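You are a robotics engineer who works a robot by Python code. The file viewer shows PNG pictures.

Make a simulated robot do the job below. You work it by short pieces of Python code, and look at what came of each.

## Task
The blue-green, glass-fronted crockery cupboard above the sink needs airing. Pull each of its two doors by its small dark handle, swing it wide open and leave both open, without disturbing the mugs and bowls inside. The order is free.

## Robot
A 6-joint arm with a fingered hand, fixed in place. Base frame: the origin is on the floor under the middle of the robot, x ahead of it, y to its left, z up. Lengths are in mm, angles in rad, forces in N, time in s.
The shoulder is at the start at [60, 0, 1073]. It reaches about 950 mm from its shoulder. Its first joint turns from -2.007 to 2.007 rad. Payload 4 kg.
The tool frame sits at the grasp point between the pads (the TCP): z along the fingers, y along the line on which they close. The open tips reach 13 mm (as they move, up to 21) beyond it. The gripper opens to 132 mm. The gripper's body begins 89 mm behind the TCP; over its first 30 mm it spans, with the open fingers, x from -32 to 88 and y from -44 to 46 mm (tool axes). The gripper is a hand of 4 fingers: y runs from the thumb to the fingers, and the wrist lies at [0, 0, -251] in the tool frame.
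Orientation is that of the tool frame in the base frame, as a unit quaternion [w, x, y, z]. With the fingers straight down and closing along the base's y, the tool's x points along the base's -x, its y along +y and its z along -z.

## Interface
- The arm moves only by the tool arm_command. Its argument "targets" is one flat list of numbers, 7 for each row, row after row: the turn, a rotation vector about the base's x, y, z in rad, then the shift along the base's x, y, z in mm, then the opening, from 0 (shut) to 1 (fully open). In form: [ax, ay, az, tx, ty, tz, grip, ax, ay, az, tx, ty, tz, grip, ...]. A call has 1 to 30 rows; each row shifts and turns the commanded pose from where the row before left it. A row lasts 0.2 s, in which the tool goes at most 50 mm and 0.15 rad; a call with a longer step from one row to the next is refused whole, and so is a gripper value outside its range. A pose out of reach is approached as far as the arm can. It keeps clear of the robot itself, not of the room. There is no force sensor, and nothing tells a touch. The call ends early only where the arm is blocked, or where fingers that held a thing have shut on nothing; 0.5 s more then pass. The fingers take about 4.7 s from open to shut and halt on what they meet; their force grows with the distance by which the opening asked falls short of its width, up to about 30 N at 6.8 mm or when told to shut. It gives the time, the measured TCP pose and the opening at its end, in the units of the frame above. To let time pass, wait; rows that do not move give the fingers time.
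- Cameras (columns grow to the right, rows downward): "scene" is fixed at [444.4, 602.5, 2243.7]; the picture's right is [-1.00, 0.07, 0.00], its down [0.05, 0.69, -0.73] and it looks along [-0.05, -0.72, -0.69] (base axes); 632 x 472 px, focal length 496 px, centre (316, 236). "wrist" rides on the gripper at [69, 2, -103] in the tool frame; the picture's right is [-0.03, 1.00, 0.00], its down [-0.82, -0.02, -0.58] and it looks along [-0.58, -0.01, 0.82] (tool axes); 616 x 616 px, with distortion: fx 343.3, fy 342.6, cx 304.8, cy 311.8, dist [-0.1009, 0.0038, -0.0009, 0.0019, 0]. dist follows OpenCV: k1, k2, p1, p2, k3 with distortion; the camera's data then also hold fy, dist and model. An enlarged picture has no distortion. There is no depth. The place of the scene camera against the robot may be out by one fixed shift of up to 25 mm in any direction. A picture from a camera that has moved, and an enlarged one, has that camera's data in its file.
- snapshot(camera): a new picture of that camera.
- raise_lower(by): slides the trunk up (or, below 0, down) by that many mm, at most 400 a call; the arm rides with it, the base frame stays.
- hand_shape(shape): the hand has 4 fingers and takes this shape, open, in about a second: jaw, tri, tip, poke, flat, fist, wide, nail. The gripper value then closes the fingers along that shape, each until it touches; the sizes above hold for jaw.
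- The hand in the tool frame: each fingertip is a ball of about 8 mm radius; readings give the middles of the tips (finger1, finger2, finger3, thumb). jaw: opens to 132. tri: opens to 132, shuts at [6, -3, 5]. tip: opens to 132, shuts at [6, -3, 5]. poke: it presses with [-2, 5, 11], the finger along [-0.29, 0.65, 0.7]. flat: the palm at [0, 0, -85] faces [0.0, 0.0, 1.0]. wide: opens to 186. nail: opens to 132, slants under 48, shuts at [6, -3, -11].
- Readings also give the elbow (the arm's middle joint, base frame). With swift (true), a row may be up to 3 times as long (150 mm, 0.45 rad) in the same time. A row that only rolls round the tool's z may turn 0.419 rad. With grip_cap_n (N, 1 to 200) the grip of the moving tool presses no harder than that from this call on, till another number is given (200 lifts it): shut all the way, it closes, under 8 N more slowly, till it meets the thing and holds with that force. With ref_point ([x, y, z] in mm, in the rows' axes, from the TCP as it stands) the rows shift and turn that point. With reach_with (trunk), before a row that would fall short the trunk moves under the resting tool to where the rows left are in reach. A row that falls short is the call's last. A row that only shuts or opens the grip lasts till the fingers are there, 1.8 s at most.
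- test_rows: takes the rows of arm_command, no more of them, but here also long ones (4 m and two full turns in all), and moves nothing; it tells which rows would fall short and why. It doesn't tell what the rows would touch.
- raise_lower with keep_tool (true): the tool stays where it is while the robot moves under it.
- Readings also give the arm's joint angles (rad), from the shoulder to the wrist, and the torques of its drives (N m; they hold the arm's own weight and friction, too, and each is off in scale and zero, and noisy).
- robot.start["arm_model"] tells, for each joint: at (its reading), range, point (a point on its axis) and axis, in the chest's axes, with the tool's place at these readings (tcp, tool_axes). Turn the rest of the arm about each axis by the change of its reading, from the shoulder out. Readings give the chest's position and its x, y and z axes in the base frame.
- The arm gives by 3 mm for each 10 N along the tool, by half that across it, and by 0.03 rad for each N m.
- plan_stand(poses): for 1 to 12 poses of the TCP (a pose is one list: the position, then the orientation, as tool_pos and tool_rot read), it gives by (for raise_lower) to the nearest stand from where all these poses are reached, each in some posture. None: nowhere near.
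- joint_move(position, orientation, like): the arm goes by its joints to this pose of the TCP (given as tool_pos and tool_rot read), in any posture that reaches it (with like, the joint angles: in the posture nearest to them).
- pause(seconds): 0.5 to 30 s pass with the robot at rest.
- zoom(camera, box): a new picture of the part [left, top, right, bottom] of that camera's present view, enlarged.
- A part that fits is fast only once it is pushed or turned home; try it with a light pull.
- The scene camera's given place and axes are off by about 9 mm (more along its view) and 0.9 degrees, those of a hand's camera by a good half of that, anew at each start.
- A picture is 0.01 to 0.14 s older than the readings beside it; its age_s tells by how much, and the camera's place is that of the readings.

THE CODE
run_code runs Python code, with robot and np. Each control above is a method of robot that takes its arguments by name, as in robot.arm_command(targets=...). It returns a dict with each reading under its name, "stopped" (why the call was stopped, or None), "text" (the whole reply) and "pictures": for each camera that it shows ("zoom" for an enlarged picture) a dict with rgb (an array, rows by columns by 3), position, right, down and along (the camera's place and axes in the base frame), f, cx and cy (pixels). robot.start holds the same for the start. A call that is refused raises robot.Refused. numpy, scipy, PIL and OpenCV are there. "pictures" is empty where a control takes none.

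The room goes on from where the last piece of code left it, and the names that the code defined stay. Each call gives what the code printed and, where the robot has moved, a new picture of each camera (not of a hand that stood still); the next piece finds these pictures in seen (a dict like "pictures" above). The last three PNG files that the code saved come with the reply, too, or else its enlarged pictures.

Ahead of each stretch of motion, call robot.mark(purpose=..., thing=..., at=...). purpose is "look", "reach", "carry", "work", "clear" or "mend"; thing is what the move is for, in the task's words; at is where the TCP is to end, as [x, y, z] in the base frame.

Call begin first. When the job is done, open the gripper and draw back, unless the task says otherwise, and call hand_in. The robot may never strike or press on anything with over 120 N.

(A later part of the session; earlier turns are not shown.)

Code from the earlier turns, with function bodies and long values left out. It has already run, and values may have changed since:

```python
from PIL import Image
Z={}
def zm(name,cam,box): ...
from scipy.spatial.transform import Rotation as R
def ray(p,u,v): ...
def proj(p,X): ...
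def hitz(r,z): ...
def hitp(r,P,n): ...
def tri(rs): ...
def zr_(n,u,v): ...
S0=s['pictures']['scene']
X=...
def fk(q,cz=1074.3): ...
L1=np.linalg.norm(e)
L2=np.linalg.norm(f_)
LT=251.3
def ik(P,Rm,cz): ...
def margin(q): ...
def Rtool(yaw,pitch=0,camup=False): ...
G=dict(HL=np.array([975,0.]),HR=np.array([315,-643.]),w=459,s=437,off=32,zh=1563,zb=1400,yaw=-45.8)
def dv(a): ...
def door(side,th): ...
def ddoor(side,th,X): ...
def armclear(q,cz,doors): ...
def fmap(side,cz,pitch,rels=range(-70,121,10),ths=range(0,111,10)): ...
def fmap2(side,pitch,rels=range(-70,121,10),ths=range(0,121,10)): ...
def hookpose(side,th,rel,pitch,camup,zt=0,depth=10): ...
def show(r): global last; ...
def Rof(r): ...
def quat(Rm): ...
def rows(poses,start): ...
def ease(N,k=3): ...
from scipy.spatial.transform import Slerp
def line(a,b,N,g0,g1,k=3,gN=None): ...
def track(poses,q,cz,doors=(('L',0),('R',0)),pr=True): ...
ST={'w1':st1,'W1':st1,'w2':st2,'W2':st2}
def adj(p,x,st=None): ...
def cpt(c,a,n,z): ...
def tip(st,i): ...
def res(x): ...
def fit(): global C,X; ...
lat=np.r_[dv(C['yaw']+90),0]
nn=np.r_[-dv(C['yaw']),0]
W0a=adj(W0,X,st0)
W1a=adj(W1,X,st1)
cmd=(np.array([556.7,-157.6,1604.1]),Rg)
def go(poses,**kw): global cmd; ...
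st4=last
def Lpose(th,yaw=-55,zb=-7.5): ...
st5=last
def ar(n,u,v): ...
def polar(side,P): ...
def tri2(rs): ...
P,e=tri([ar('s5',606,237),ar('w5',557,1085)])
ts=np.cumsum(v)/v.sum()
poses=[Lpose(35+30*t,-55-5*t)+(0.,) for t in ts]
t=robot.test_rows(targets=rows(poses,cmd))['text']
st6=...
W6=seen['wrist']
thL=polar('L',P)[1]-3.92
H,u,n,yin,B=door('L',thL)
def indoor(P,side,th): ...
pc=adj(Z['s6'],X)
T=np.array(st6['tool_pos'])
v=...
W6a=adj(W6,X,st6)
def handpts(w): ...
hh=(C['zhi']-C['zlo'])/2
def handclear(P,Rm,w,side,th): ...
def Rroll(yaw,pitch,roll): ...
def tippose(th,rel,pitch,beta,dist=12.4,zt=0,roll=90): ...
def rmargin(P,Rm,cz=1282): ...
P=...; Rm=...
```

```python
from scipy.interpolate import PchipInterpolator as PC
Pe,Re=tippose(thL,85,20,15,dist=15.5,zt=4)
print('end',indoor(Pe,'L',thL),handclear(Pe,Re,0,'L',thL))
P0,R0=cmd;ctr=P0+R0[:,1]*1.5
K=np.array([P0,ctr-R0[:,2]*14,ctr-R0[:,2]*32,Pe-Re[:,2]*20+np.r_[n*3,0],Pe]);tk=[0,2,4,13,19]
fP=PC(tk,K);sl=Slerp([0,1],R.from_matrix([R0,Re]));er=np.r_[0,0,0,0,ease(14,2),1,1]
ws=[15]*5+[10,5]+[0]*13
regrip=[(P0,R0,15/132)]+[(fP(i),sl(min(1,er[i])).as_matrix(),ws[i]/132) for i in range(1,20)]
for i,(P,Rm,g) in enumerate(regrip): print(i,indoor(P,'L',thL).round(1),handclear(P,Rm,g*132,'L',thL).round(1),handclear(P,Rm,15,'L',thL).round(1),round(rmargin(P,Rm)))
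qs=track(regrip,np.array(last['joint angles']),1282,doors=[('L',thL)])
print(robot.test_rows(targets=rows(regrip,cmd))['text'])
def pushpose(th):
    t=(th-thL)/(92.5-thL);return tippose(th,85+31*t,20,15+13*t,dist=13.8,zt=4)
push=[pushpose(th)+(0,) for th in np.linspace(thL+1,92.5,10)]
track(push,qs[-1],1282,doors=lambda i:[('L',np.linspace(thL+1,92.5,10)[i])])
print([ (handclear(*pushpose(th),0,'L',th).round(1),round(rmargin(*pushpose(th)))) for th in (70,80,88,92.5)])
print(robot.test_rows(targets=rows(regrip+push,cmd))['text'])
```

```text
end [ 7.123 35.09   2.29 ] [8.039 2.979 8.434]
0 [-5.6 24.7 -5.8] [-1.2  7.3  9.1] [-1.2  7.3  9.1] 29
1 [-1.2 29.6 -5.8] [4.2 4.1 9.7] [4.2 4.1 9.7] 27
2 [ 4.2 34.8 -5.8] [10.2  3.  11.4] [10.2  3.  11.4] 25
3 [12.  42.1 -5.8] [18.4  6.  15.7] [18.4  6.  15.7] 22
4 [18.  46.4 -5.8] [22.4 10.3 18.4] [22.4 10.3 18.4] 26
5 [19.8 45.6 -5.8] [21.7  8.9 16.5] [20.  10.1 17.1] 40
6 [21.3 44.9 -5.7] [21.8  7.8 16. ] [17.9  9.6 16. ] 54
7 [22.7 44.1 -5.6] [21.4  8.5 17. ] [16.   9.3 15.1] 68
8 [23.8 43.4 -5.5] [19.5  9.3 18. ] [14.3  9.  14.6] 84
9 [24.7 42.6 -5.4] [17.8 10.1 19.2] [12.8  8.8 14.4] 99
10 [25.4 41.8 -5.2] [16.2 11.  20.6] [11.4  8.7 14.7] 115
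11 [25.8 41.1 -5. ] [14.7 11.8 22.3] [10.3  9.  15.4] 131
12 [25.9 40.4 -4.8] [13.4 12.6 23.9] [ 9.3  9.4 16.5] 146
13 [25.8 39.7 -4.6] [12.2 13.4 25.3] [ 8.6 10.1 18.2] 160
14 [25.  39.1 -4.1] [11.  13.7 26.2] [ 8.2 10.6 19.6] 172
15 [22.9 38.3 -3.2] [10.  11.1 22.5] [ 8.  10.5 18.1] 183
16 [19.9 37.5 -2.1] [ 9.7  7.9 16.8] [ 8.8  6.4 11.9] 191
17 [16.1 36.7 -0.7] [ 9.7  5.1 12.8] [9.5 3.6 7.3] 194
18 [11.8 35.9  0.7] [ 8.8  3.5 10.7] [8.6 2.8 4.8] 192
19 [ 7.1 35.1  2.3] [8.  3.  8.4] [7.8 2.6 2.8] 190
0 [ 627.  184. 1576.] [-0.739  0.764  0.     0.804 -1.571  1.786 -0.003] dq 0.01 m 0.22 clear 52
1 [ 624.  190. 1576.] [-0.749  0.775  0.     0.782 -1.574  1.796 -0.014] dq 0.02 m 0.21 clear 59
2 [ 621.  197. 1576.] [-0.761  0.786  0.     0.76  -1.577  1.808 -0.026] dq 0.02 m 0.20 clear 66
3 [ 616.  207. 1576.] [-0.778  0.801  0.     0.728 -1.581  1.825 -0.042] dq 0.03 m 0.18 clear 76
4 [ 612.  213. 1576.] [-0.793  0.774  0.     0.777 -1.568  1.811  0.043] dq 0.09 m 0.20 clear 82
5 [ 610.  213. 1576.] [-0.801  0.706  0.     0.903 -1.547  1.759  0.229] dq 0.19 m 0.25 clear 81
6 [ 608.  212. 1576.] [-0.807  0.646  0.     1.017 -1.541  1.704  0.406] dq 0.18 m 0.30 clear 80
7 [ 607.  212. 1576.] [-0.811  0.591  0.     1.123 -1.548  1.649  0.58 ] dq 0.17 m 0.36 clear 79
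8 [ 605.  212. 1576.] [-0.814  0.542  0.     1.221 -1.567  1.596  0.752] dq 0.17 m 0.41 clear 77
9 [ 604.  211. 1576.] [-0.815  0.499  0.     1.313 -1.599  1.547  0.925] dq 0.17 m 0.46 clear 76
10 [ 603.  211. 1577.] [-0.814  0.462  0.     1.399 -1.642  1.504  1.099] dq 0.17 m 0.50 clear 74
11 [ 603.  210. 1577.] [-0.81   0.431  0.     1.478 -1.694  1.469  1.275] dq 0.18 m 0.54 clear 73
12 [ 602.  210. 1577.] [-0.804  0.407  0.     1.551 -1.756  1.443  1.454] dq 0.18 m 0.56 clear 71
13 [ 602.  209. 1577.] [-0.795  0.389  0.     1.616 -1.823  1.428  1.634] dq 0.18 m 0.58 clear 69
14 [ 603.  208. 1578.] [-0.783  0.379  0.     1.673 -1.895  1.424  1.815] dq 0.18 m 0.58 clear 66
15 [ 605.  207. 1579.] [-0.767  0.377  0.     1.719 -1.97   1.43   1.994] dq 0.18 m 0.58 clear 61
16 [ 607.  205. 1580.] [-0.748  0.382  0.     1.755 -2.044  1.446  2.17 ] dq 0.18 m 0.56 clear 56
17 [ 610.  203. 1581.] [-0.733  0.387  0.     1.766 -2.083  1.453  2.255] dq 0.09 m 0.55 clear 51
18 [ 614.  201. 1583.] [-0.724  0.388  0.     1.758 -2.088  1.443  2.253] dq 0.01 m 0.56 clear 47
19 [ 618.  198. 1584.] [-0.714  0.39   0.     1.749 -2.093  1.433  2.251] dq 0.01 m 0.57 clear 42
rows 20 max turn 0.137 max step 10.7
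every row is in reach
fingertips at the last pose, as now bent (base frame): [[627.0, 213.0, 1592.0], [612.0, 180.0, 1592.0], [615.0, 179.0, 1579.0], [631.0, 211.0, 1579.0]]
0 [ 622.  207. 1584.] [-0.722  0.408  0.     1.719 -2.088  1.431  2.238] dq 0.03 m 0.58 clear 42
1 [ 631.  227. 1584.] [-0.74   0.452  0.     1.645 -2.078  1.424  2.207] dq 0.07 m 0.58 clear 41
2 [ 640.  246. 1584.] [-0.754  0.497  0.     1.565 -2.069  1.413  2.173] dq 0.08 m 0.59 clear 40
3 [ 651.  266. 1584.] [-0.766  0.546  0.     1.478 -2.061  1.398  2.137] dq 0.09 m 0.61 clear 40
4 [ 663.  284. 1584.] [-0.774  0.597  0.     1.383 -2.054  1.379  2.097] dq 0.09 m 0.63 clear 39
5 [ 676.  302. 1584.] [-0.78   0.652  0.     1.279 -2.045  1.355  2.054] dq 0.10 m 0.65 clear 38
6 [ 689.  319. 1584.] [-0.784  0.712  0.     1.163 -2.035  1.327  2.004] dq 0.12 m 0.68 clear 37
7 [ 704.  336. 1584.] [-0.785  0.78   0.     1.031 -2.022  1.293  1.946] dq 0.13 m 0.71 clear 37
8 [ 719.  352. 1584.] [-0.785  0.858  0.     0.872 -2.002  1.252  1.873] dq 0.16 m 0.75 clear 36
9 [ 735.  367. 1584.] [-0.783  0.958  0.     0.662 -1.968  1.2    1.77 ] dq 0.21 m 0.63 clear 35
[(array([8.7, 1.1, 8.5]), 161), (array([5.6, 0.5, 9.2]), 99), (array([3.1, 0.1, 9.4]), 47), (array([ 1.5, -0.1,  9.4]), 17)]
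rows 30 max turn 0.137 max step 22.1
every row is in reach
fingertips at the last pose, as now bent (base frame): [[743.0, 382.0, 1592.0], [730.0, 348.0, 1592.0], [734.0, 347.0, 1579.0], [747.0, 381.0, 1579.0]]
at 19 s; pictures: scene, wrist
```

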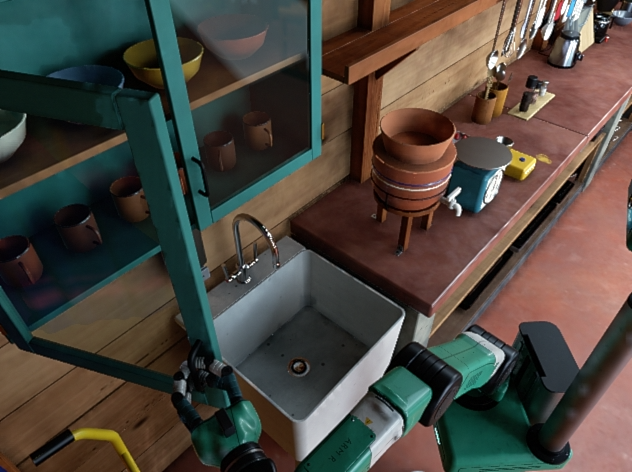

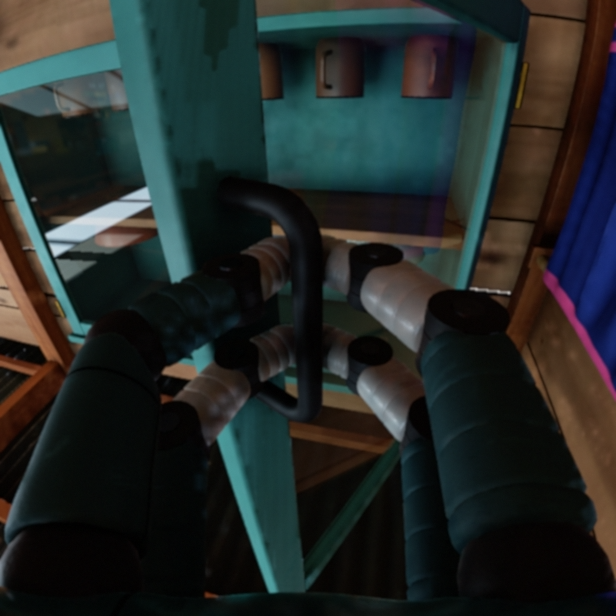

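```python
Pa=P0-2.5*R0[:,2]+1.7*R0[:,1]
poses=[(Pa,R0,6/132),(Pa,R0,15/132)]+regrip[1:18]
robot.mark(purpose='reach',thing='handle of the left cupboard door, from its edge side',at=[float(v) for v in Pe])
r=go(poses);st7=last;ST['w7']=st7
zm('w7','wrist',[130,150,480,500]);zm('s7','scene',[115,314,275,434])
```

```text
rows 19 max turn 0.137 max step 10.7
stopped None
clock 23.9
tool_pos [609.8, 201.6, 1581.3]
tool_rot [0.692, 0.482, 0.308, 0.44]
opening 0.0
fingertips [[18.6, 7.1, 5.4], [-17.8, 4.7, 5.1], [-18.0, -6.6, 4.6], [17.2, -6.3, 4.9]]
joint angles [-0.731, 0.382, 0.0, 1.772, -2.086, 1.45, 2.257]
joint torques [-0.05, -15.2, -1.3, -6.52, -0.85, 0.98, -0.12]
chest position [-0.1, -1.3, 1281.6]
trunk travel left (down, up) [-989.0, 1.0]
cmd [ 610.38   202.87  1581.031] err [-0.58  -1.27   0.269] [-0.003 -0.002  0.001]
w7 565.2 309.1 282.5 (616, 616, 3)
s7 1949.6 791.9 -306.8 (472, 632, 3)
at 24 s; pictures: scene, wrist, w7.png, s7.png
```

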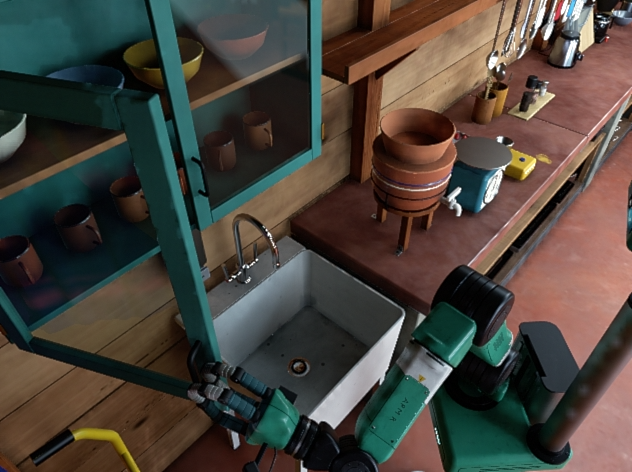

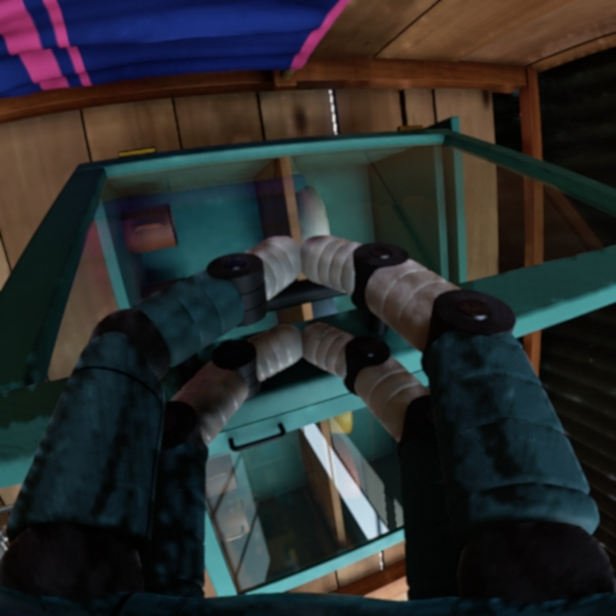

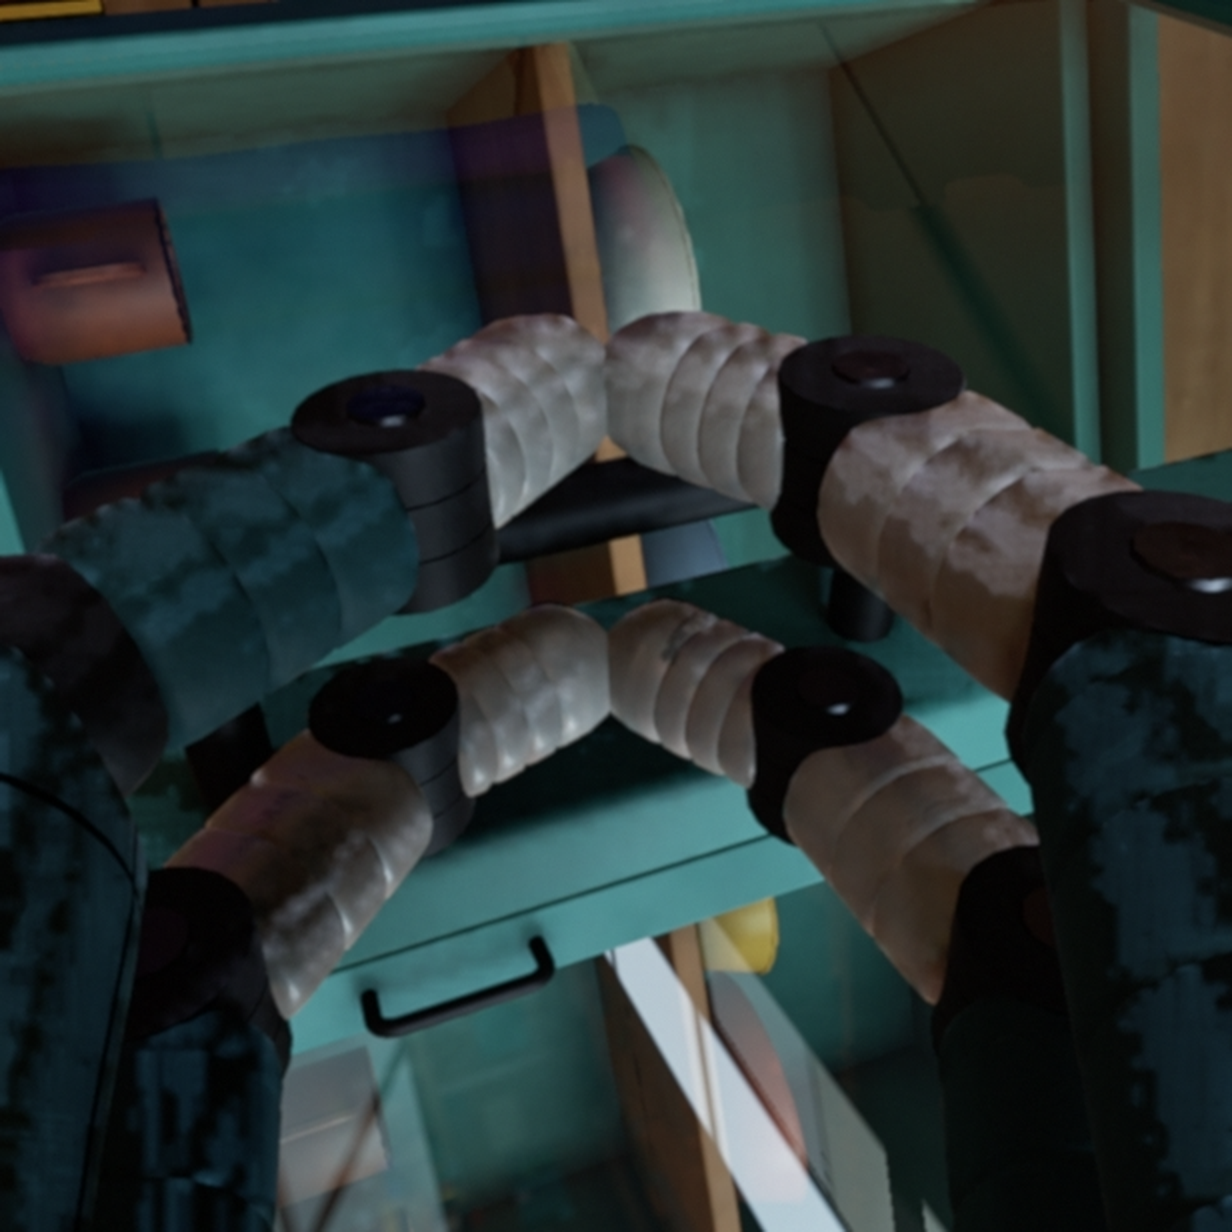

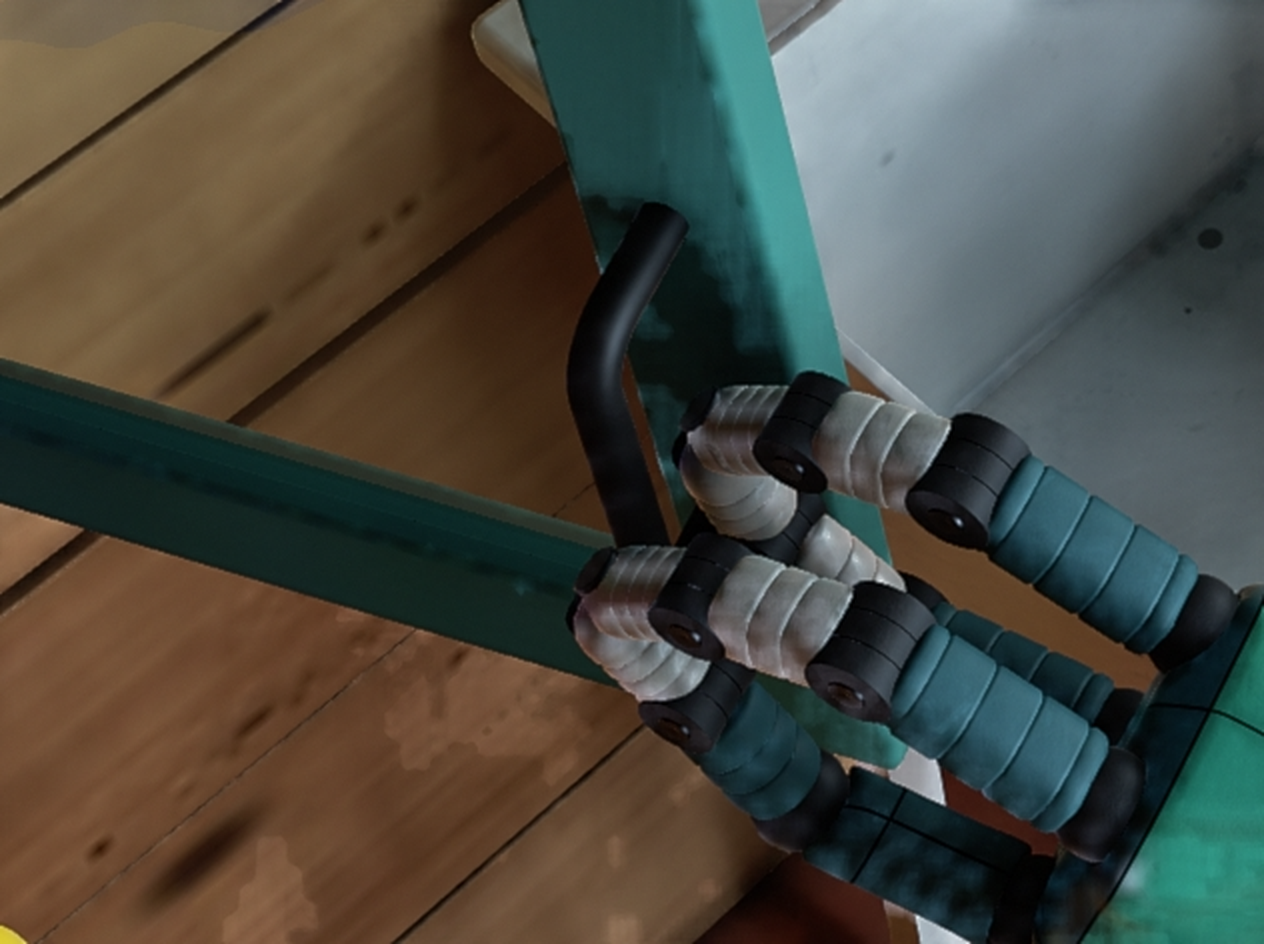

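```python
P=hitz(ar('s7',665,221),C['zhi']);thL2=polar('L',P)[1]+0.33;print(thL2)
T=cmd[0];Rm=Rof(st7)
for xx in (-18,18):
    tp=T+Rm@np.array([xx,0,13.]);print(indoor(tp,'L',thL2),proj(adj(Z['s7'],X),tp)*2)
tp=T+Rm@np.array([-18,0,13.]);print('seen',indoor(hitz(ar('s7',684,432),tp[2]),'L',thL2),indoor(hitz(ar('s7',578,597),tp[2]),'L',thL2))
B=door('L',thL2)[4];print('bar in wrist',[proj(adj(Z['w7'],X,st7),B+[0,0,z])*2 for z in(-5,20)])
```

```text
65.44
[ 5.491 16.688  3.788] [683.355 423.249]
[ 2.494 52.563  3.712] [580.379 581.71 ]
seen [ 6.325 18.275  3.788] [ 3.437 55.428  3.788]
bar in wrist [array([510.36 , 506.689]), array([700.569, 466.075])]
at 24 s; pictures: none, as the robot has not moved
```

```python
thL=thL2
def pushpose(th):
    t=(th-thL)/(92-thL);return tippose(th,85+29*t,20,12+10*t,dist=14.5,zt=4)
Pe,Re=tippose(thL,85,20,12,dist=15.5,zt=4)
poses=[((cmd[0]+Pe)/2,Re,0.),(Pe,Re,0.)]+[pushpose(thL+(92-thL)*t)+(0.,) for t in ease(19,4)]
print(rmargin(*poses[-1][:2]),handclear(*poses[-1][:2],0,'L',92))
t=robot.test_rows(targets=rows(poses,cmd))['text'];print(t)
if 'every row is in reach' in t:
    robot.mark(purpose='work',thing='left cupboard door, by its handle',at=[float(v) for v in poses[-1][0]])
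    r=go(poses);st8=last;ST['w8']=st8
    zm('w8','wrist',[130,150,480,500]);zm('s8','scene',[0,322,200,472])
```

```text
15.818395943315522 [0.674 0.793 8.7  ]
rows 21 max turn 0.003 max step 12.5
every row is in reach
fingertips at the last pose, as now bent (base frame): [[741.0, 378.0, 1593.0], [728.0, 345.0, 1591.0], [731.0, 343.0, 1579.0], [745.0, 376.0, 1580.0]]
rows 21 max turn 0.003 max step 12.5
stopped None
clock 28.5
tool_pos [731.9, 361.8, 1584.9]
tool_rot [0.683, 0.475, 0.319, 0.453]
opening 0.0
fingertips [[18.6, 7.1, 5.4], [-17.6, 5.7, 3.8], [-18.0, -6.6, 4.6], [17.2, -6.3, 4.9]]
joint angles [-0.784, 0.953, 0.0, 0.674, -1.967, 1.225, 1.763]
joint torques [-0.19, -23.82, -1.35, -7.51, -1.04, 0.32, -0.13]
chest position [0.2, -1.1, 1281.6]
trunk travel left (down, up) [-989.0, 1.0]
cmd [ 732.637  362.66  1584.061] err [-0.737 -0.86   0.839] [-0.006 -0.     0.002]
w8 565.2 309.1 282.5 (616, 616, 3)
s8 1559.7 994.3 -270.6 (472, 632, 3)
at 28 s; pictures: scene, wrist, w8.png, s8.png
```

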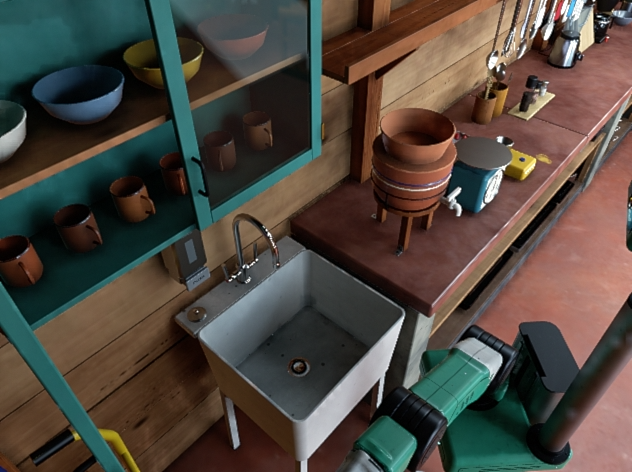

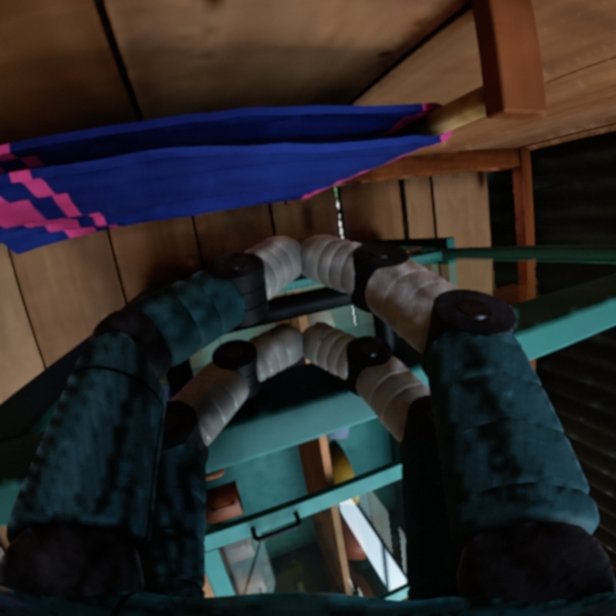

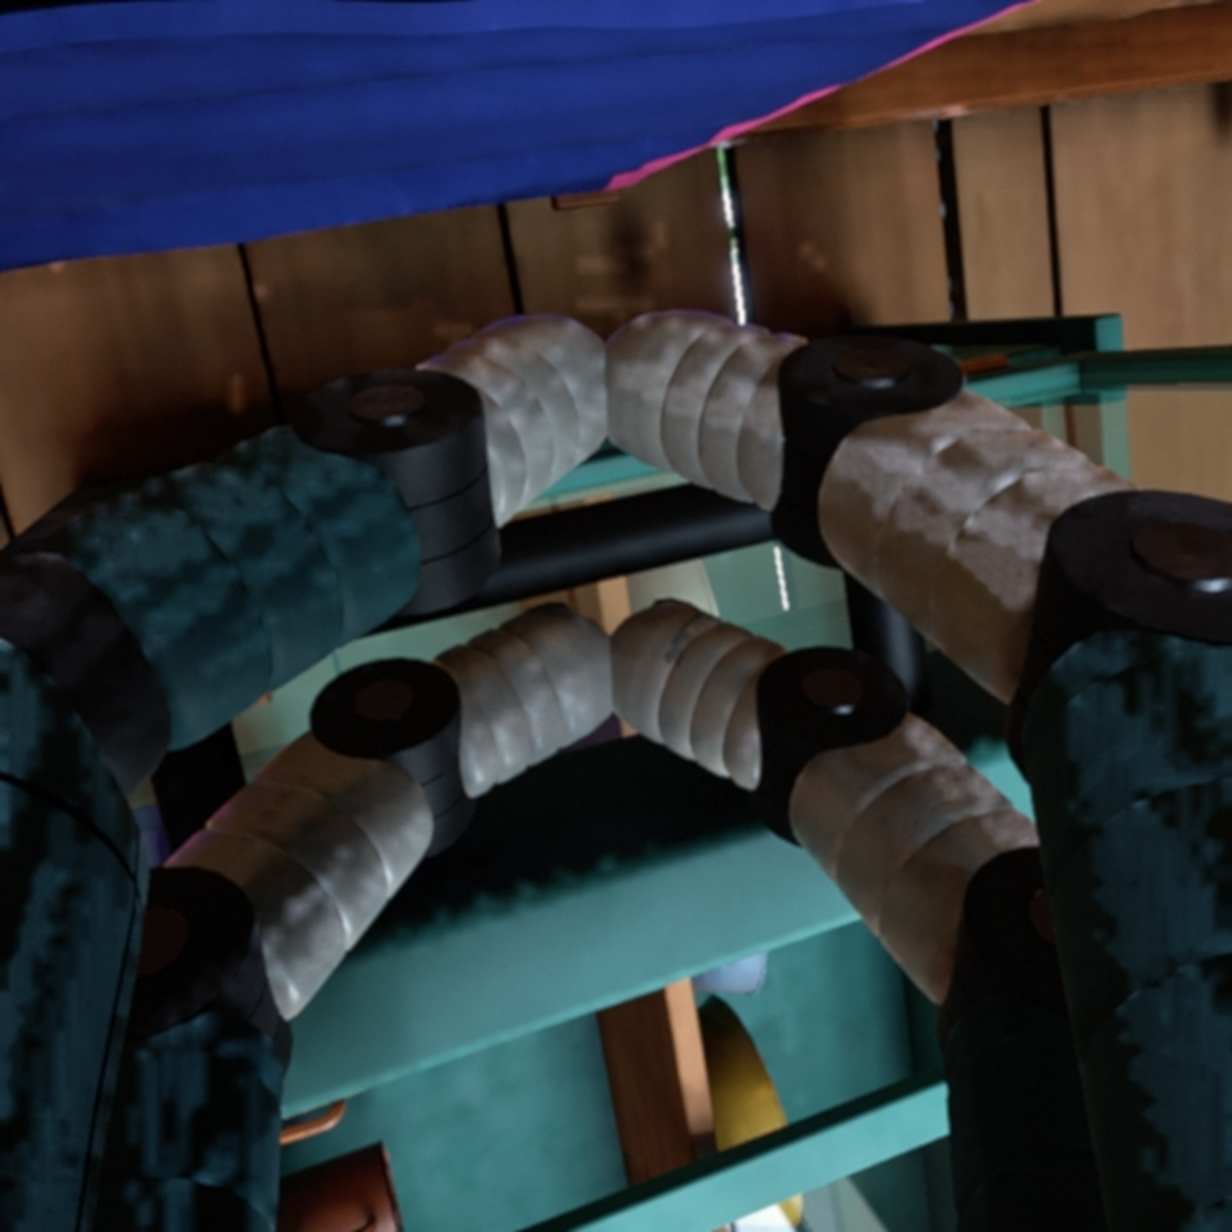

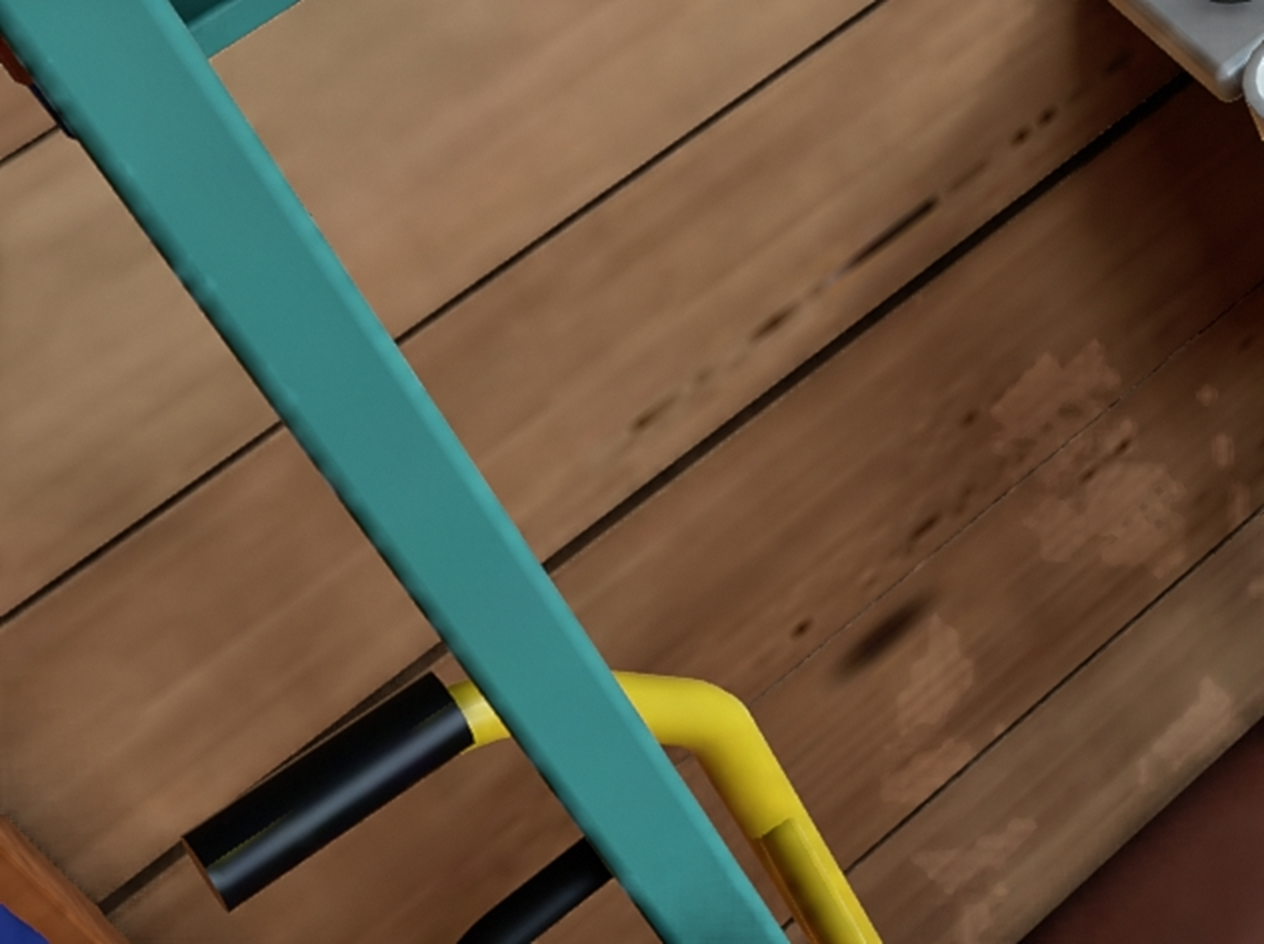

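```python
for uv in((665,944),(445,642)):
    print(polar('L',hitz(ar('s8',*uv),C['zb'])))
S0a=adj(S0,X)
print('platform front right',tri([ray(S0a,411,394),(ray(S0a,422,352)[0]-[0,0,208],ray(S0a,422,352)[1])]))
for uv in((422,352),(445,472),(550,440),(570,472)): print(uv,hitz(ray(S0a,*uv),1282-110))
print('column top',tri([ray(S0a,509,349),(ray(S0a,520,324)[0]-[0,0,208],ray(S0a,520,324)[1])]))
print('table joint',tri([ray(W0a,415,136),ray(W1a,389,123)]))
for z in(750,800): print('table edge',hitz(ray(W1a,314,41),z),hitz(ray(W1a,349,0),z))
print('counter corner',hitz(ray(S0a,433,306),940),hitz(ray(S0a,292,221),940)@nn,'filter',hitz(ray(S0a,400,252),940))
def Rpose(th,rel,pitch,zt=0,depth=13): return hookpose('R',th,rel,pitch,False,zt=zt,depth=depth)
for pitch in (45,50,55,60):
    for rel in(-25,-10,0,15,30): print(pitch,rel,[handclear(*Rpose(0,rel,pitch,zt),w,'R',0).round(1) for zt,w in((0,0),(15,0),(15,18))])
```

```text
(334.3, 91.58)
(217.4, 91.62)
platform front right (array([160.342, -98.091, 963.319]), [np.float64(0.5441667270306667), np.float64(0.544166727030779)])
(422, 352) [ 160.036  -97.427 1172.   ]
(445, 472) [ 173.106  195.555 1172.   ]
(550, 440) [ -72.542  140.79  1172.   ]
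(570, 472) [ -87.325  209.558 1172.   ]
column top (array([-588.951, -794.892,   91.902]), [np.float64(0.9853643086406734), np.float64(0.9853643086409125)])
table joint (array([444.537, 295.319, 807.621]), [np.float64(0.017279843244561603), np.float64(0.017279843244314173)])
table edge [276.955 131.15  750.   ] [199.449 205.892 750.   ]
table edge [281.852 129.656 800.   ] [208.616 200.281 800.   ]
counter corner [  20.854 -423.944  940.   ] -961.5632014170781 filter [  85.866 -682.039  940.   ]
45 -25 [array([ 8.7,  0.3, 12.4]), array([8.7, 0.3, 2.8]), array([4.3, 8.5, 9.5])]
45 -10 [array([ 9.3,  0.3, 12.4]), array([9.3, 0.3, 2.8]), array([7.5, 8.5, 9.5])]
45 0 [array([10.2,  0.3, 12.4]), array([10.2,  0.3,  2.8]), array([10.2,  8.5,  9.5])]
45 15 [array([ 9.5,  0.3, 12.4]), array([9.5, 0.3, 2.8]), array([6.8, 8.5, 9.5])]
45 30 [array([ 8.7,  0.3, 12.4]), array([8.7, 0.3, 2.8]), array([4. , 8.5, 9.5])]
50 -25 [array([ 8.7,  0.6, 15.3]), array([8.7, 0.6, 5.4]), array([ 4.3,  8.6, 11.4])]
50 -10 [array([ 9.3,  0.6, 15.3]), array([9.3, 0.6, 5.4]), array([ 7.5,  8.6, 11.4])]
50 0 [array([10.2,  0.6, 15.3]), array([10.2,  0.6,  5.4]), array([10.2,  8.6, 11.4])]
50 15 [array([ 9.5,  0.6, 15.3]), array([9.5, 0.6, 5.4]), array([ 6.8,  8.6, 11.4])]
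50 30 [array([ 7.7,  0.6, 15.3]), array([7.7, 0.6, 5.4]), array([ 3.8,  8.6, 11.4])]
55 -25 [array([ 8.7,  0.9, 17.7]), array([8.7, 0.9, 8.1]), array([ 4.3,  8.7, 13.5])]
55 -10 [array([ 9.3,  0.9, 18.4]), array([9.3, 0.9, 8.1]), array([ 7.5,  8.7, 13.5])]
55 0 [array([10.2,  0.9, 18.4]), array([10.2,  0.9,  8.1]), array([10.2,  8.7, 13.5])]
55 15 [array([ 9.5,  0.9, 18.4]), array([9.5, 0.9, 8.1]), array([ 6.8,  8.7, 13.5])]
55 30 [array([ 6.8,  0.9, 18.4]), array([6.8, 0.9, 8.1]), array([ 3.2,  8.7, 13.5])]
60 -25 [array([ 8.6,  1.2, 16.2]), array([ 8.6,  1.2, 10.8]), array([ 4.3,  8.7, 15.7])]
60 -10 [array([ 8.5,  1.2, 17.4]), array([ 8.5,  1.2, 10.8]), array([ 7.5,  8.7, 15.7])]
60 0 [array([ 8.5,  1.2, 17.5]), array([ 8.5,  1.2, 10.8]), array([ 8.5,  8.7, 15.7])]
60 15 [array([ 8.5,  1.2, 17.5]), array([ 8.5,  1.2, 10.8]), array([ 6.8,  8.7, 15.7])]
60 30 [array([ 5.7,  1.2, 17.5]), array([ 5.7,  1.2, 10.8]), array([ 2.4,  8.7, 15.7])]
at 28 s; pictures: none, as the robot has not moved
```

```python
W8=seen['wrist']
p=zm('pf','scene',[400,330,590,472]);p=zm('pf2','scene',[400,392,506,472])
Image.fromarray((255*(p['rgb']/255.)**0.6).astype(np.uint8)).resize((1264,944),Image.LANCZOS).save('pf2.png')
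```

```text
pf 1647.6 -279.0 -312.5 (472, 632, 3)
pf2 2924.4 -492.3 -920.4 (472, 632, 3)
at 28 s; pictures: pf.png, pf2.png
```

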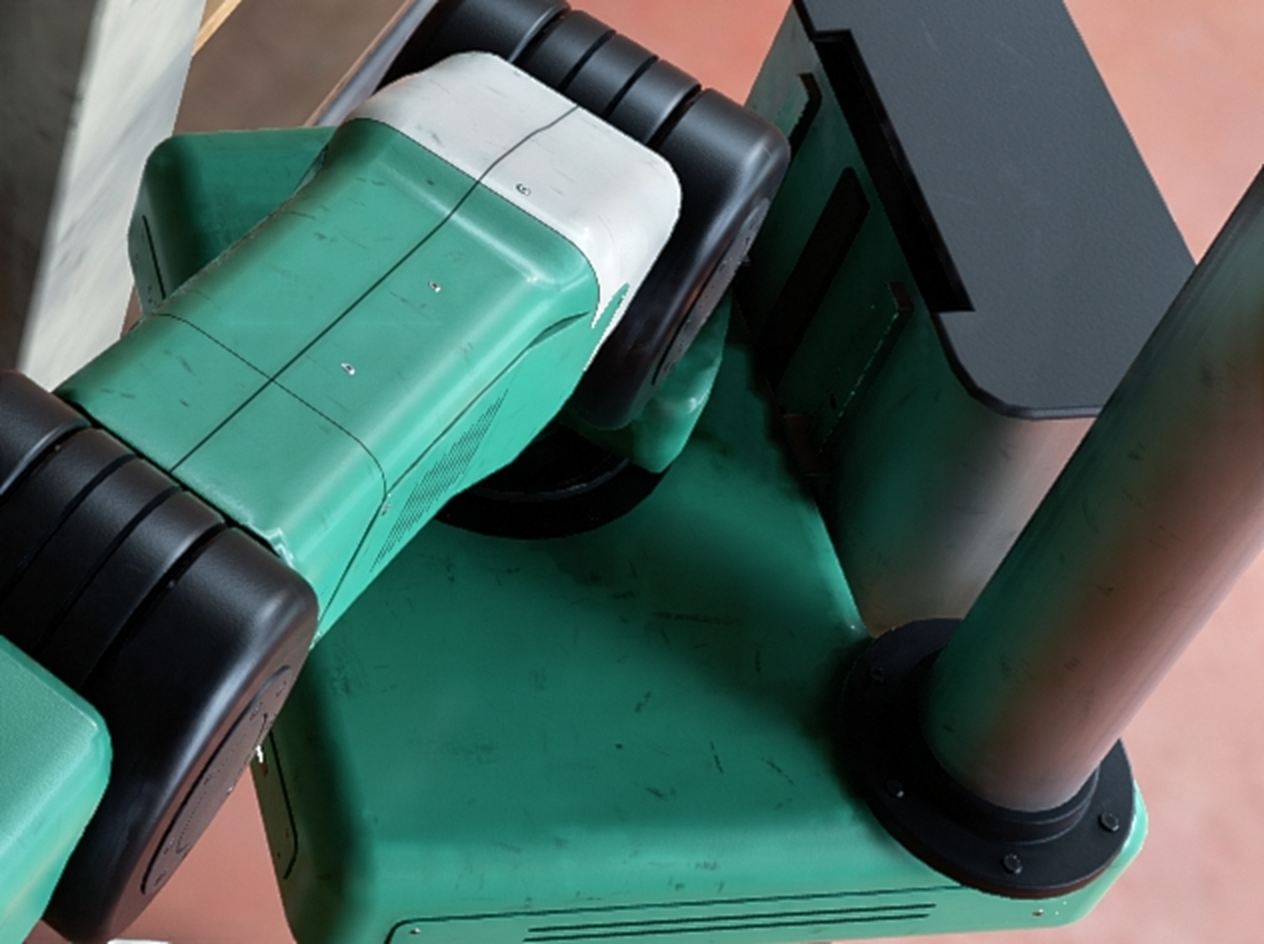

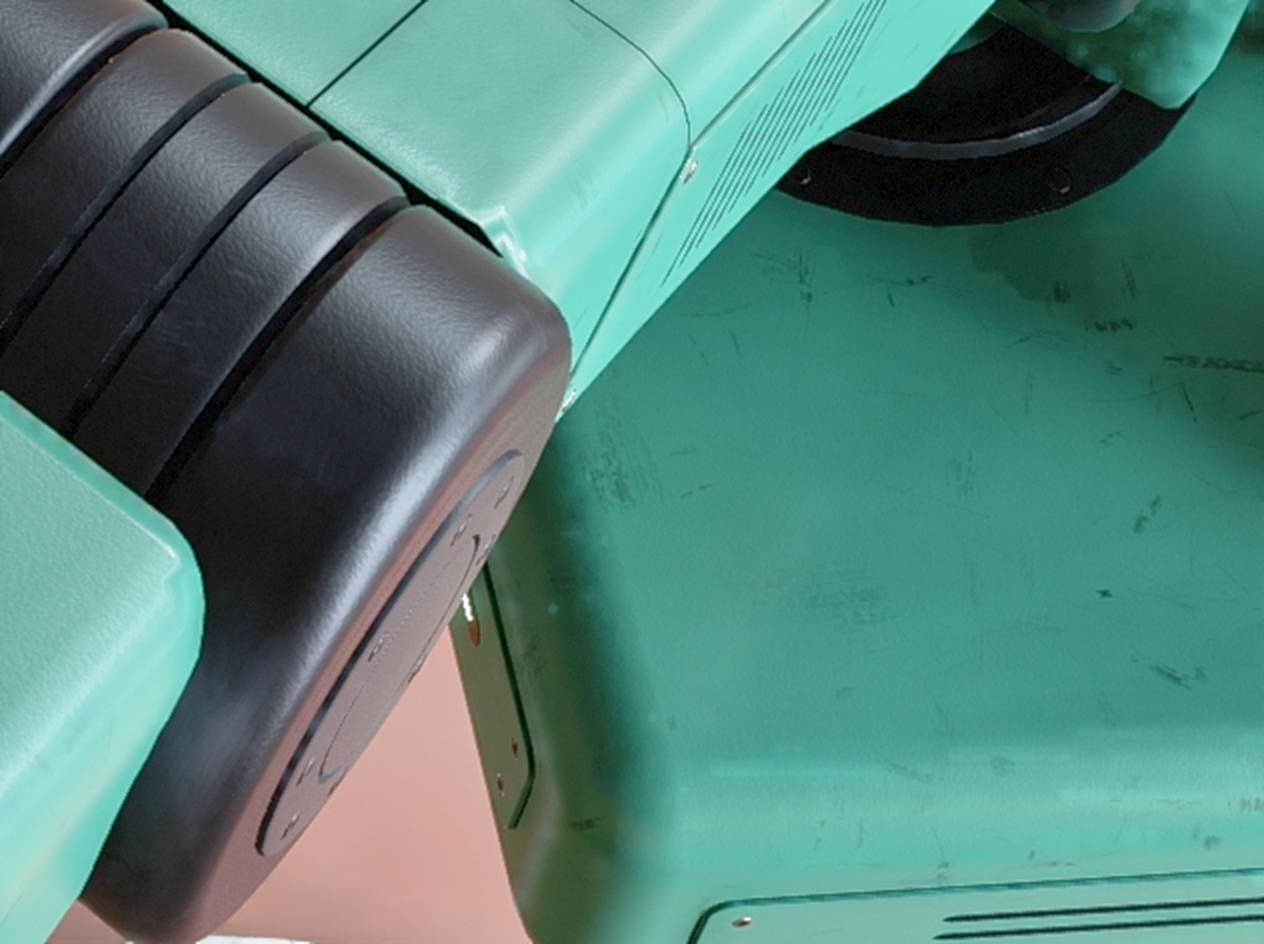

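```python
from scipy.optimize import minimize
from scipy.interpolate import CubicSpline
ths=np.linspace(0,94,25);kn=np.linspace(0,94,4)
def pathq(cz_,pk,rk,zt=4):
    fp,fr=CubicSpline(kn,pk),CubicSpline(kn,rk);out=[]
    for th in ths:
        P,Rm=Rpose(th,fr(th),fp(th),zt);rm=rmargin(P,Rm,cz_)
        q=ik(P,Rm,cz_)
        out.append((q[1] if q else None,rm))
    return out
def cost(x):
    o=pathq(x[0]*10,x[1:5],x[5:9]);m=[]
    for q,rm in o: m+=[rm/200]+([margin(q)] if q is not None else [rm/200])
    m=np.array(m);soft=-np.log(np.exp(-60*m).sum())/60
    return -soft+2e-5*(np.diff(x[1:5])**2).sum()+1e-5*(np.diff(x[5:9])**2).sum()
sol=minimize(cost,[93,50,55,58,58,-15,-10,-5,0],bounds=[(85,105)]+[(45,58)]*4+[(-20,20)]*4,method='L-BFGS-B');print(sol.x,sol.fun)
xo=sol.x
for th,(q,rm) in zip(ths,pathq(xo[0]*10,xo[1:5],xo[5:9])): print(round(th),q,round(rm),round(margin(q),2),round(armclear(q,xo[0]*10,[('R',th)])),fk(q,xo[0]*10)[2][[3,5]].round().tolist())
```

```text
[ 94.82   47.621  48.838  58.     58.    -17.98  -20.     -2.389  11.856] -0.059284566527054196
0 [ 0.451  0.536  0.     0.661  0.026 -0.458 -1.606] 17 0.63 49 [[268.0, -101.0, 1264.0], [507.0, -217.0, 1409.0]]
4 [ 0.477  0.409  0.     0.876 -0.152 -0.539 -1.357] 37 0.72 49 [[228.0, -87.0, 1291.0], [475.0, -214.0, 1411.0]]
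8 [ 0.506  0.313  0.     1.025 -0.288 -0.608 -1.159] 55 0.63 49 [[196.0, -75.0, 1308.0], [444.0, -213.0, 1413.0]]
12 [ 0.538  0.234  0.     1.142 -0.393 -0.679 -0.998] 71 0.55 48 [[169.0, -65.0, 1319.0], [415.0, -212.0, 1414.0]]
16 [ 0.574  0.164  0.     1.24  -0.472 -0.752 -0.867] 87 0.48 48 [[144.0, -55.0, 1327.0], [388.0, -212.0, 1413.0]]
20 [ 0.614  0.101  0.     1.326 -0.53  -0.828 -0.757] 102 0.42 48 [[123.0, -44.0, 1332.0], [361.0, -212.0, 1412.0]]
24 [ 0.659  0.045  0.     1.402 -0.571 -0.905 -0.662] 116 0.36 47 [[103.0, -33.0, 1336.0], [335.0, -213.0, 1410.0]]
27 [ 0.709 -0.007  0.     1.47  -0.6   -0.982 -0.577] 129 0.31 47 [[86.0, -22.0, 1338.0], [310.0, -214.0, 1408.0]]
31 [ 0.765 -0.054  0.     1.531 -0.62  -1.061 -0.498] 141 0.26 47 [[72.0, -11.0, 1339.0], [285.0, -216.0, 1405.0]]
35 [ 0.829 -0.096  0.     1.585 -0.631 -1.14  -0.42 ] 153 0.22 46 [[60.0, 0.0, 1340.0], [260.0, -218.0, 1401.0]]
39 [ 0.9   -0.132  0.     1.632 -0.636 -1.22  -0.341] 163 0.18 45 [[51.0, 11.0, 1340.0], [236.0, -221.0, 1398.0]]
43 [ 0.98  -0.161  0.     1.672 -0.634 -1.3   -0.26 ] 172 0.15 45 [[46.0, 21.0, 1339.0], [211.0, -226.0, 1394.0]]
47 [ 1.067 -0.182  0.     1.703 -0.627 -1.382 -0.175] 179 0.13 44 [[44.0, 30.0, 1338.0], [187.0, -231.0, 1390.0]]
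51 [ 1.161 -0.194  0.     1.726 -0.614 -1.463 -0.085] 184 0.12 43 [[45.0, 35.0, 1338.0], [164.0, -238.0, 1387.0]]
55 [ 1.257 -0.197  0.     1.739 -0.595 -1.542  0.008] 187 0.12 41 [[48.0, 38.0, 1338.0], [140.0, -247.0, 1384.0]]
59 [ 1.353 -0.188  0.     1.742 -0.573 -1.617  0.103] 188 0.13 40 [[52.0, 36.0, 1338.0], [117.0, -257.0, 1381.0]]
63 [ 1.446 -0.169  0.     1.734 -0.546 -1.686  0.198] 186 0.14 39 [[56.0, 29.0, 1339.0], [94.0, -269.0, 1378.0]]
67 [ 1.531 -0.139  0.     1.713 -0.518 -1.747  0.292] 181 0.17 38 [[59.0, 17.0, 1339.0], [71.0, -283.0, 1376.0]]
70 [ 1.607 -0.099  0.     1.68  -0.49  -1.799  0.384] 174 0.21 37 [[60.0, 2.0, 1340.0], [49.0, -299.0, 1374.0]]
74 [ 1.673 -0.049  0.     1.633 -0.462 -1.842  0.472] 163 0.17 36 [[58.0, -18.0, 1339.0], [27.0, -317.0, 1373.0]]
78 [ 1.729  0.01   0.     1.569 -0.435 -1.875  0.558] 149 0.13 36 [[53.0, -41.0, 1338.0], [6.0, -337.0, 1372.0]]
82 [ 1.774  0.079  0.     1.487 -0.41  -1.898  0.643] 132 0.11 35 [[46.0, -67.0, 1334.0], [-14.0, -360.0, 1372.0]]
86 [ 1.809  0.158  0.     1.383 -0.385 -1.909  0.727] 112 0.1 36 [[37.0, -95.0, 1327.0], [-34.0, -386.0, 1373.0]]
90 [ 1.836  0.249  0.     1.251 -0.362 -1.906  0.813] 89 0.1 37 [[25.0, -128.0, 1317.0], [-52.0, -414.0, 1375.0]]
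94 [ 1.854  0.357  0.     1.078 -0.337 -1.884  0.904] 62 0.1 38 [[12.0, -164.0, 1300.0], [-70.0, -445.0, 1378.0]]
at 28 s; pictures: none, as the robot has not moved
```

```python
fp,fr=CubicSpline(kn,xo[1:5]),CubicSpline(kn,xo[5:9])
print([(round(t),round(float(fp(t)),1),round(float(fr(t)),1)) for t in ths[::2]])
fp=PC(kn,[48,49.5,57.5,58]);fr=PC(kn,[-19,-18,-3,12])
def Rp(th,depth=13): return Rpose(th,float(fr(th)),float(fp(th)),4,depth)
for th in range(0,97,8):
    P,Rm=Rp(th);q=ik(P,Rm,948)[1];print(th,q,round(margin(q),2),round(rmargin(P,Rm,948)),handclear(P,Rm,0,'R',th).round(1))
PgR,RgR=Rp(0);PpreR=PgR-70*RgR[:,2]
P0,R0=cmd
wd=[(P0-a*R0[:,2]+b*R0[:,0],R0,g) for a,b,g in((5,1,0),(15,2,0),(32,2,0),(55,-4,0.04),(75,-16,0.08),(88,-32,0.12),(93,-42,0.16))]
for P,Rm,g in wd: print(P,handclear(P,Rm,g*132,'L',92).round(1))
qs=track(wd,np.array(last['joint angles']),1282,doors=[('L',92)],pr=False)
qb=ik(PpreR,RgR,1282)[1];print(qs[-1],qb,PpreR,handclear(PpreR,RgR,21,'R',0))
for t in np.linspace(0,1,11):
    q=qs[-1]+(qb-qs[-1])*t;P,Rm,_=fk(q,1282);print(P.round(),round(P@nn),handclear(P,Rm,21,'L',92).round(),handclear(P,Rm,21,'R',0).round())
for c_ in (1282,1200,1100,1000,948): print(c_,ik(PpreR,RgR,c_)[1])
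```

```text
[(0, 47.6, -18.0), (8, 46.2, -21.6), (16, 46.2, -22.9), (24, 47.1, -22.2), (31, 48.8, -20.0), (39, 51.1, -16.5), (47, 53.5, -12.2), (55, 55.9, -7.4), (63, 58.0, -2.4), (70, 59.5, 2.4), (78, 60.2, 6.6), (86, 59.8, 9.9), (94, 58.0, 11.9)]
0 [ 0.457  0.539  0.     0.659 -0.011 -0.465 -1.556] 0.62 16 [ 8.8  0.5 11. ]
8 [ 0.486  0.316  0.     1.042 -0.194 -0.643 -1.285] 0.63 57 [ 8.8  0.5 11.1]
16 [ 0.54   0.156  0.     1.276 -0.346 -0.771 -1.039] 0.47 93 [ 8.8  0.5 11.3]
24 [ 0.629  0.028  0.     1.441 -0.483 -0.901 -0.791] 0.34 123 [ 8.8  0.5 11.6]
32 [ 0.76  -0.07   0.     1.555 -0.594 -1.057 -0.537] 0.24 146 [ 8.9  0.6 11.9]
40 [ 0.915 -0.141  0.     1.643 -0.634 -1.231 -0.331] 0.17 165 [ 8.9  0.7 13. ]
48 [ 1.088 -0.186  0.     1.712 -0.619 -1.402 -0.157] 0.13 181 [ 9.2  0.8 14.7]
56 [ 1.282 -0.195  0.     1.743 -0.584 -1.564  0.032] 0.12 188 [ 9.6  1.  16.2]
64 [ 1.483 -0.153  0.     1.714 -0.547 -1.716  0.251] 0.16 181 [10.   1.  16.8]
72 [ 1.648 -0.061  0.     1.625 -0.499 -1.836  0.46 ] 0.17 162 [10.4  1.  16.9]
80 [ 1.759  0.065  0.     1.485 -0.441 -1.906  0.639] 0.1 132 [10.2  1.  17. ]
88 [ 1.826  0.219  0.     1.284 -0.381 -1.918  0.795] 0.09 94 [ 9.9  1.  17.1]
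96 [ 1.861  0.409  0.     0.993 -0.324 -1.86   0.938] 0.09 50 [ 9.6  1.  17.1]
[ 728.694  365.403 1582.351] [ 1.9  3.6 11.1]
[ 720.419  369.966 1578.931] [ 3.4 11.5 16.1]
[ 705.692  376.157 1573.117] [ 6.4 26.9 27.5]
[ 683.443  379.001 1565.25 ] [19.8 48.4 40.6]
[ 661.467  375.222 1558.41 ] [31.  64.3 52.4]
[ 644.005  365.206 1553.964] [40.2 75.2 63.8]
[ 635.799  357.808 1552.254] [45.5 80.2 66.9]
[-0.898  0.717  0.     1.262 -2.001  1.472  2.05 ] [ 0.458  0.602  0.     1.942 -0.005 -1.81  -1.566] [ 616.096 -272.74  1542.08 ] [49.193 25.943 25.943]
[ 636.  358. 1552.] -198 [46. 80. 67.] [634. 620. 620.]
[ 708.  310. 1454.] -282 [-9. 56. 40.] [579. 577. 577.]
[ 742.  268. 1360.] -336 [ -2. 120. 108.] [536. 547. 547.]
[ 751.  238. 1291.] -364 [ 58. 172. 152.] [506. 514. 514.]
[ 754.  218. 1258.] -380 [ 90. 208. 185.] [456. 450. 450.]
[ 764.  194. 1265.] -404 [ 94. 239. 219.] [384. 383. 383.]
[ 779.  147. 1305.] -448 [ 86. 248. 234.] [318. 322. 322.]
[ 789.   68. 1366.] -511 [ 97. 281. 263.] [262. 271. 271.]
[ 773.  -43. 1434.] -578 [168. 355. 333.] [192. 211. 211.]
[ 716. -166. 1496.] -624 [287. 458. 434.] [85. 87. 87.]
[ 616. -273. 1542.] -629 [419. 567. 540.] [49. 26. 26.]
1282 [ 0.458  0.602  0.     1.942 -0.005 -1.81  -1.566]
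1200 [ 0.458  0.46   0.     1.862 -0.005 -1.589 -1.565]
1100 [ 0.458  0.341  0.     1.688 -0.005 -1.297 -1.564]
1000 [ 0.458  0.295  0.     1.422 -0.006 -0.984 -1.562]
948 [ 0.458  0.305  0.     1.235 -0.007 -0.807 -1.56 ]
at 28 s; pictures: none, as the robot has not moved
```

```python
best=[]
PpreR=PgR-80*RgR[:,2]
qb=ik(PpreR,RgR,948)[1]
for y in (50,-20,-90):
  for yaw in (-10,-20,-30,-40):
    for pitch in (5,12,20):
      for roll in (20,45):
        Pw=np.array([600,y,1535.]);Rw=Rroll(yaw,pitch,roll);q=ik(Pw,Rw,948)
        if not q: continue
        qw=q[0];F_=[fk(qw+(qb-qw)*t,948) for t in np.linspace(0,1,21)]
        Ps=np.array([f[0] for f in F_]);L=np.linalg.norm(np.diff(Ps,axis=0),axis=1).sum()+np.linalg.norm(Pw-wd[-1][0])
        A=sum(R.from_matrix(a[1]@b[1].T).magnitude() for a,b in zip(F_[1:],F_[:-1]))+R.from_matrix(Rw@R0.T).magnitude()
        best.append((L+200*A,round(L),round(A,2),y,yaw,pitch,roll,round((Ps@nn).min()),qw))
best.sort(key=lambda a:a[0])
for b in best[:8]: print(b)
```

```text
(np.float64(1023.0294183874154), 641, 1.91, -90, -10, 12, 45, -623, array([ 0.158, -0.003,  0.   ,  1.198, -0.1  ,  0.167, -0.69 ]))
(np.float64(1044.1316242367375), 641, 2.02, -90, -10, 12, 20, -623, array([ 0.158, -0.003,  0.   ,  1.198, -0.1  ,  0.167, -1.126]))
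(np.float64(1049.4457577122587), 647, 2.01, -90, -10, 5, 45, -623, array([ 0.157,  0.038,  0.   ,  1.032, -0.043,  0.414, -0.748]))
(np.float64(1074.2075504028796), 647, 2.14, -90, -10, 5, 20, -623, array([ 0.157,  0.038,  0.   ,  1.032, -0.043,  0.414, -1.184]))
(np.float64(1086.2721232670779), 667, 2.1, -20, -10, 5, 45, -623, array([-0.08 ,  0.03 ,  0.   ,  1.041, -0.576,  0.478, -0.284]))
(np.float64(1089.7395670283395), 676, 2.07, -20, -10, 12, 45, -623, array([-0.076, -0.011,  0.   ,  1.207, -1.007,  0.291,  0.149]))
(np.float64(1103.4883777575637), 686, 2.09, -90, -20, 5, 45, -623, array([ 0.014,  0.06 ,  0.   ,  1.005, -0.711,  0.525, -0.176]))
(np.float64(1109.4127357653988), 667, 2.21, -20, -10, 5, 20, -623, array([-0.08 ,  0.03 ,  0.   ,  1.041, -0.576,  0.478, -0.721]))
at 28 s; pictures: none, as the robot has not moved
```

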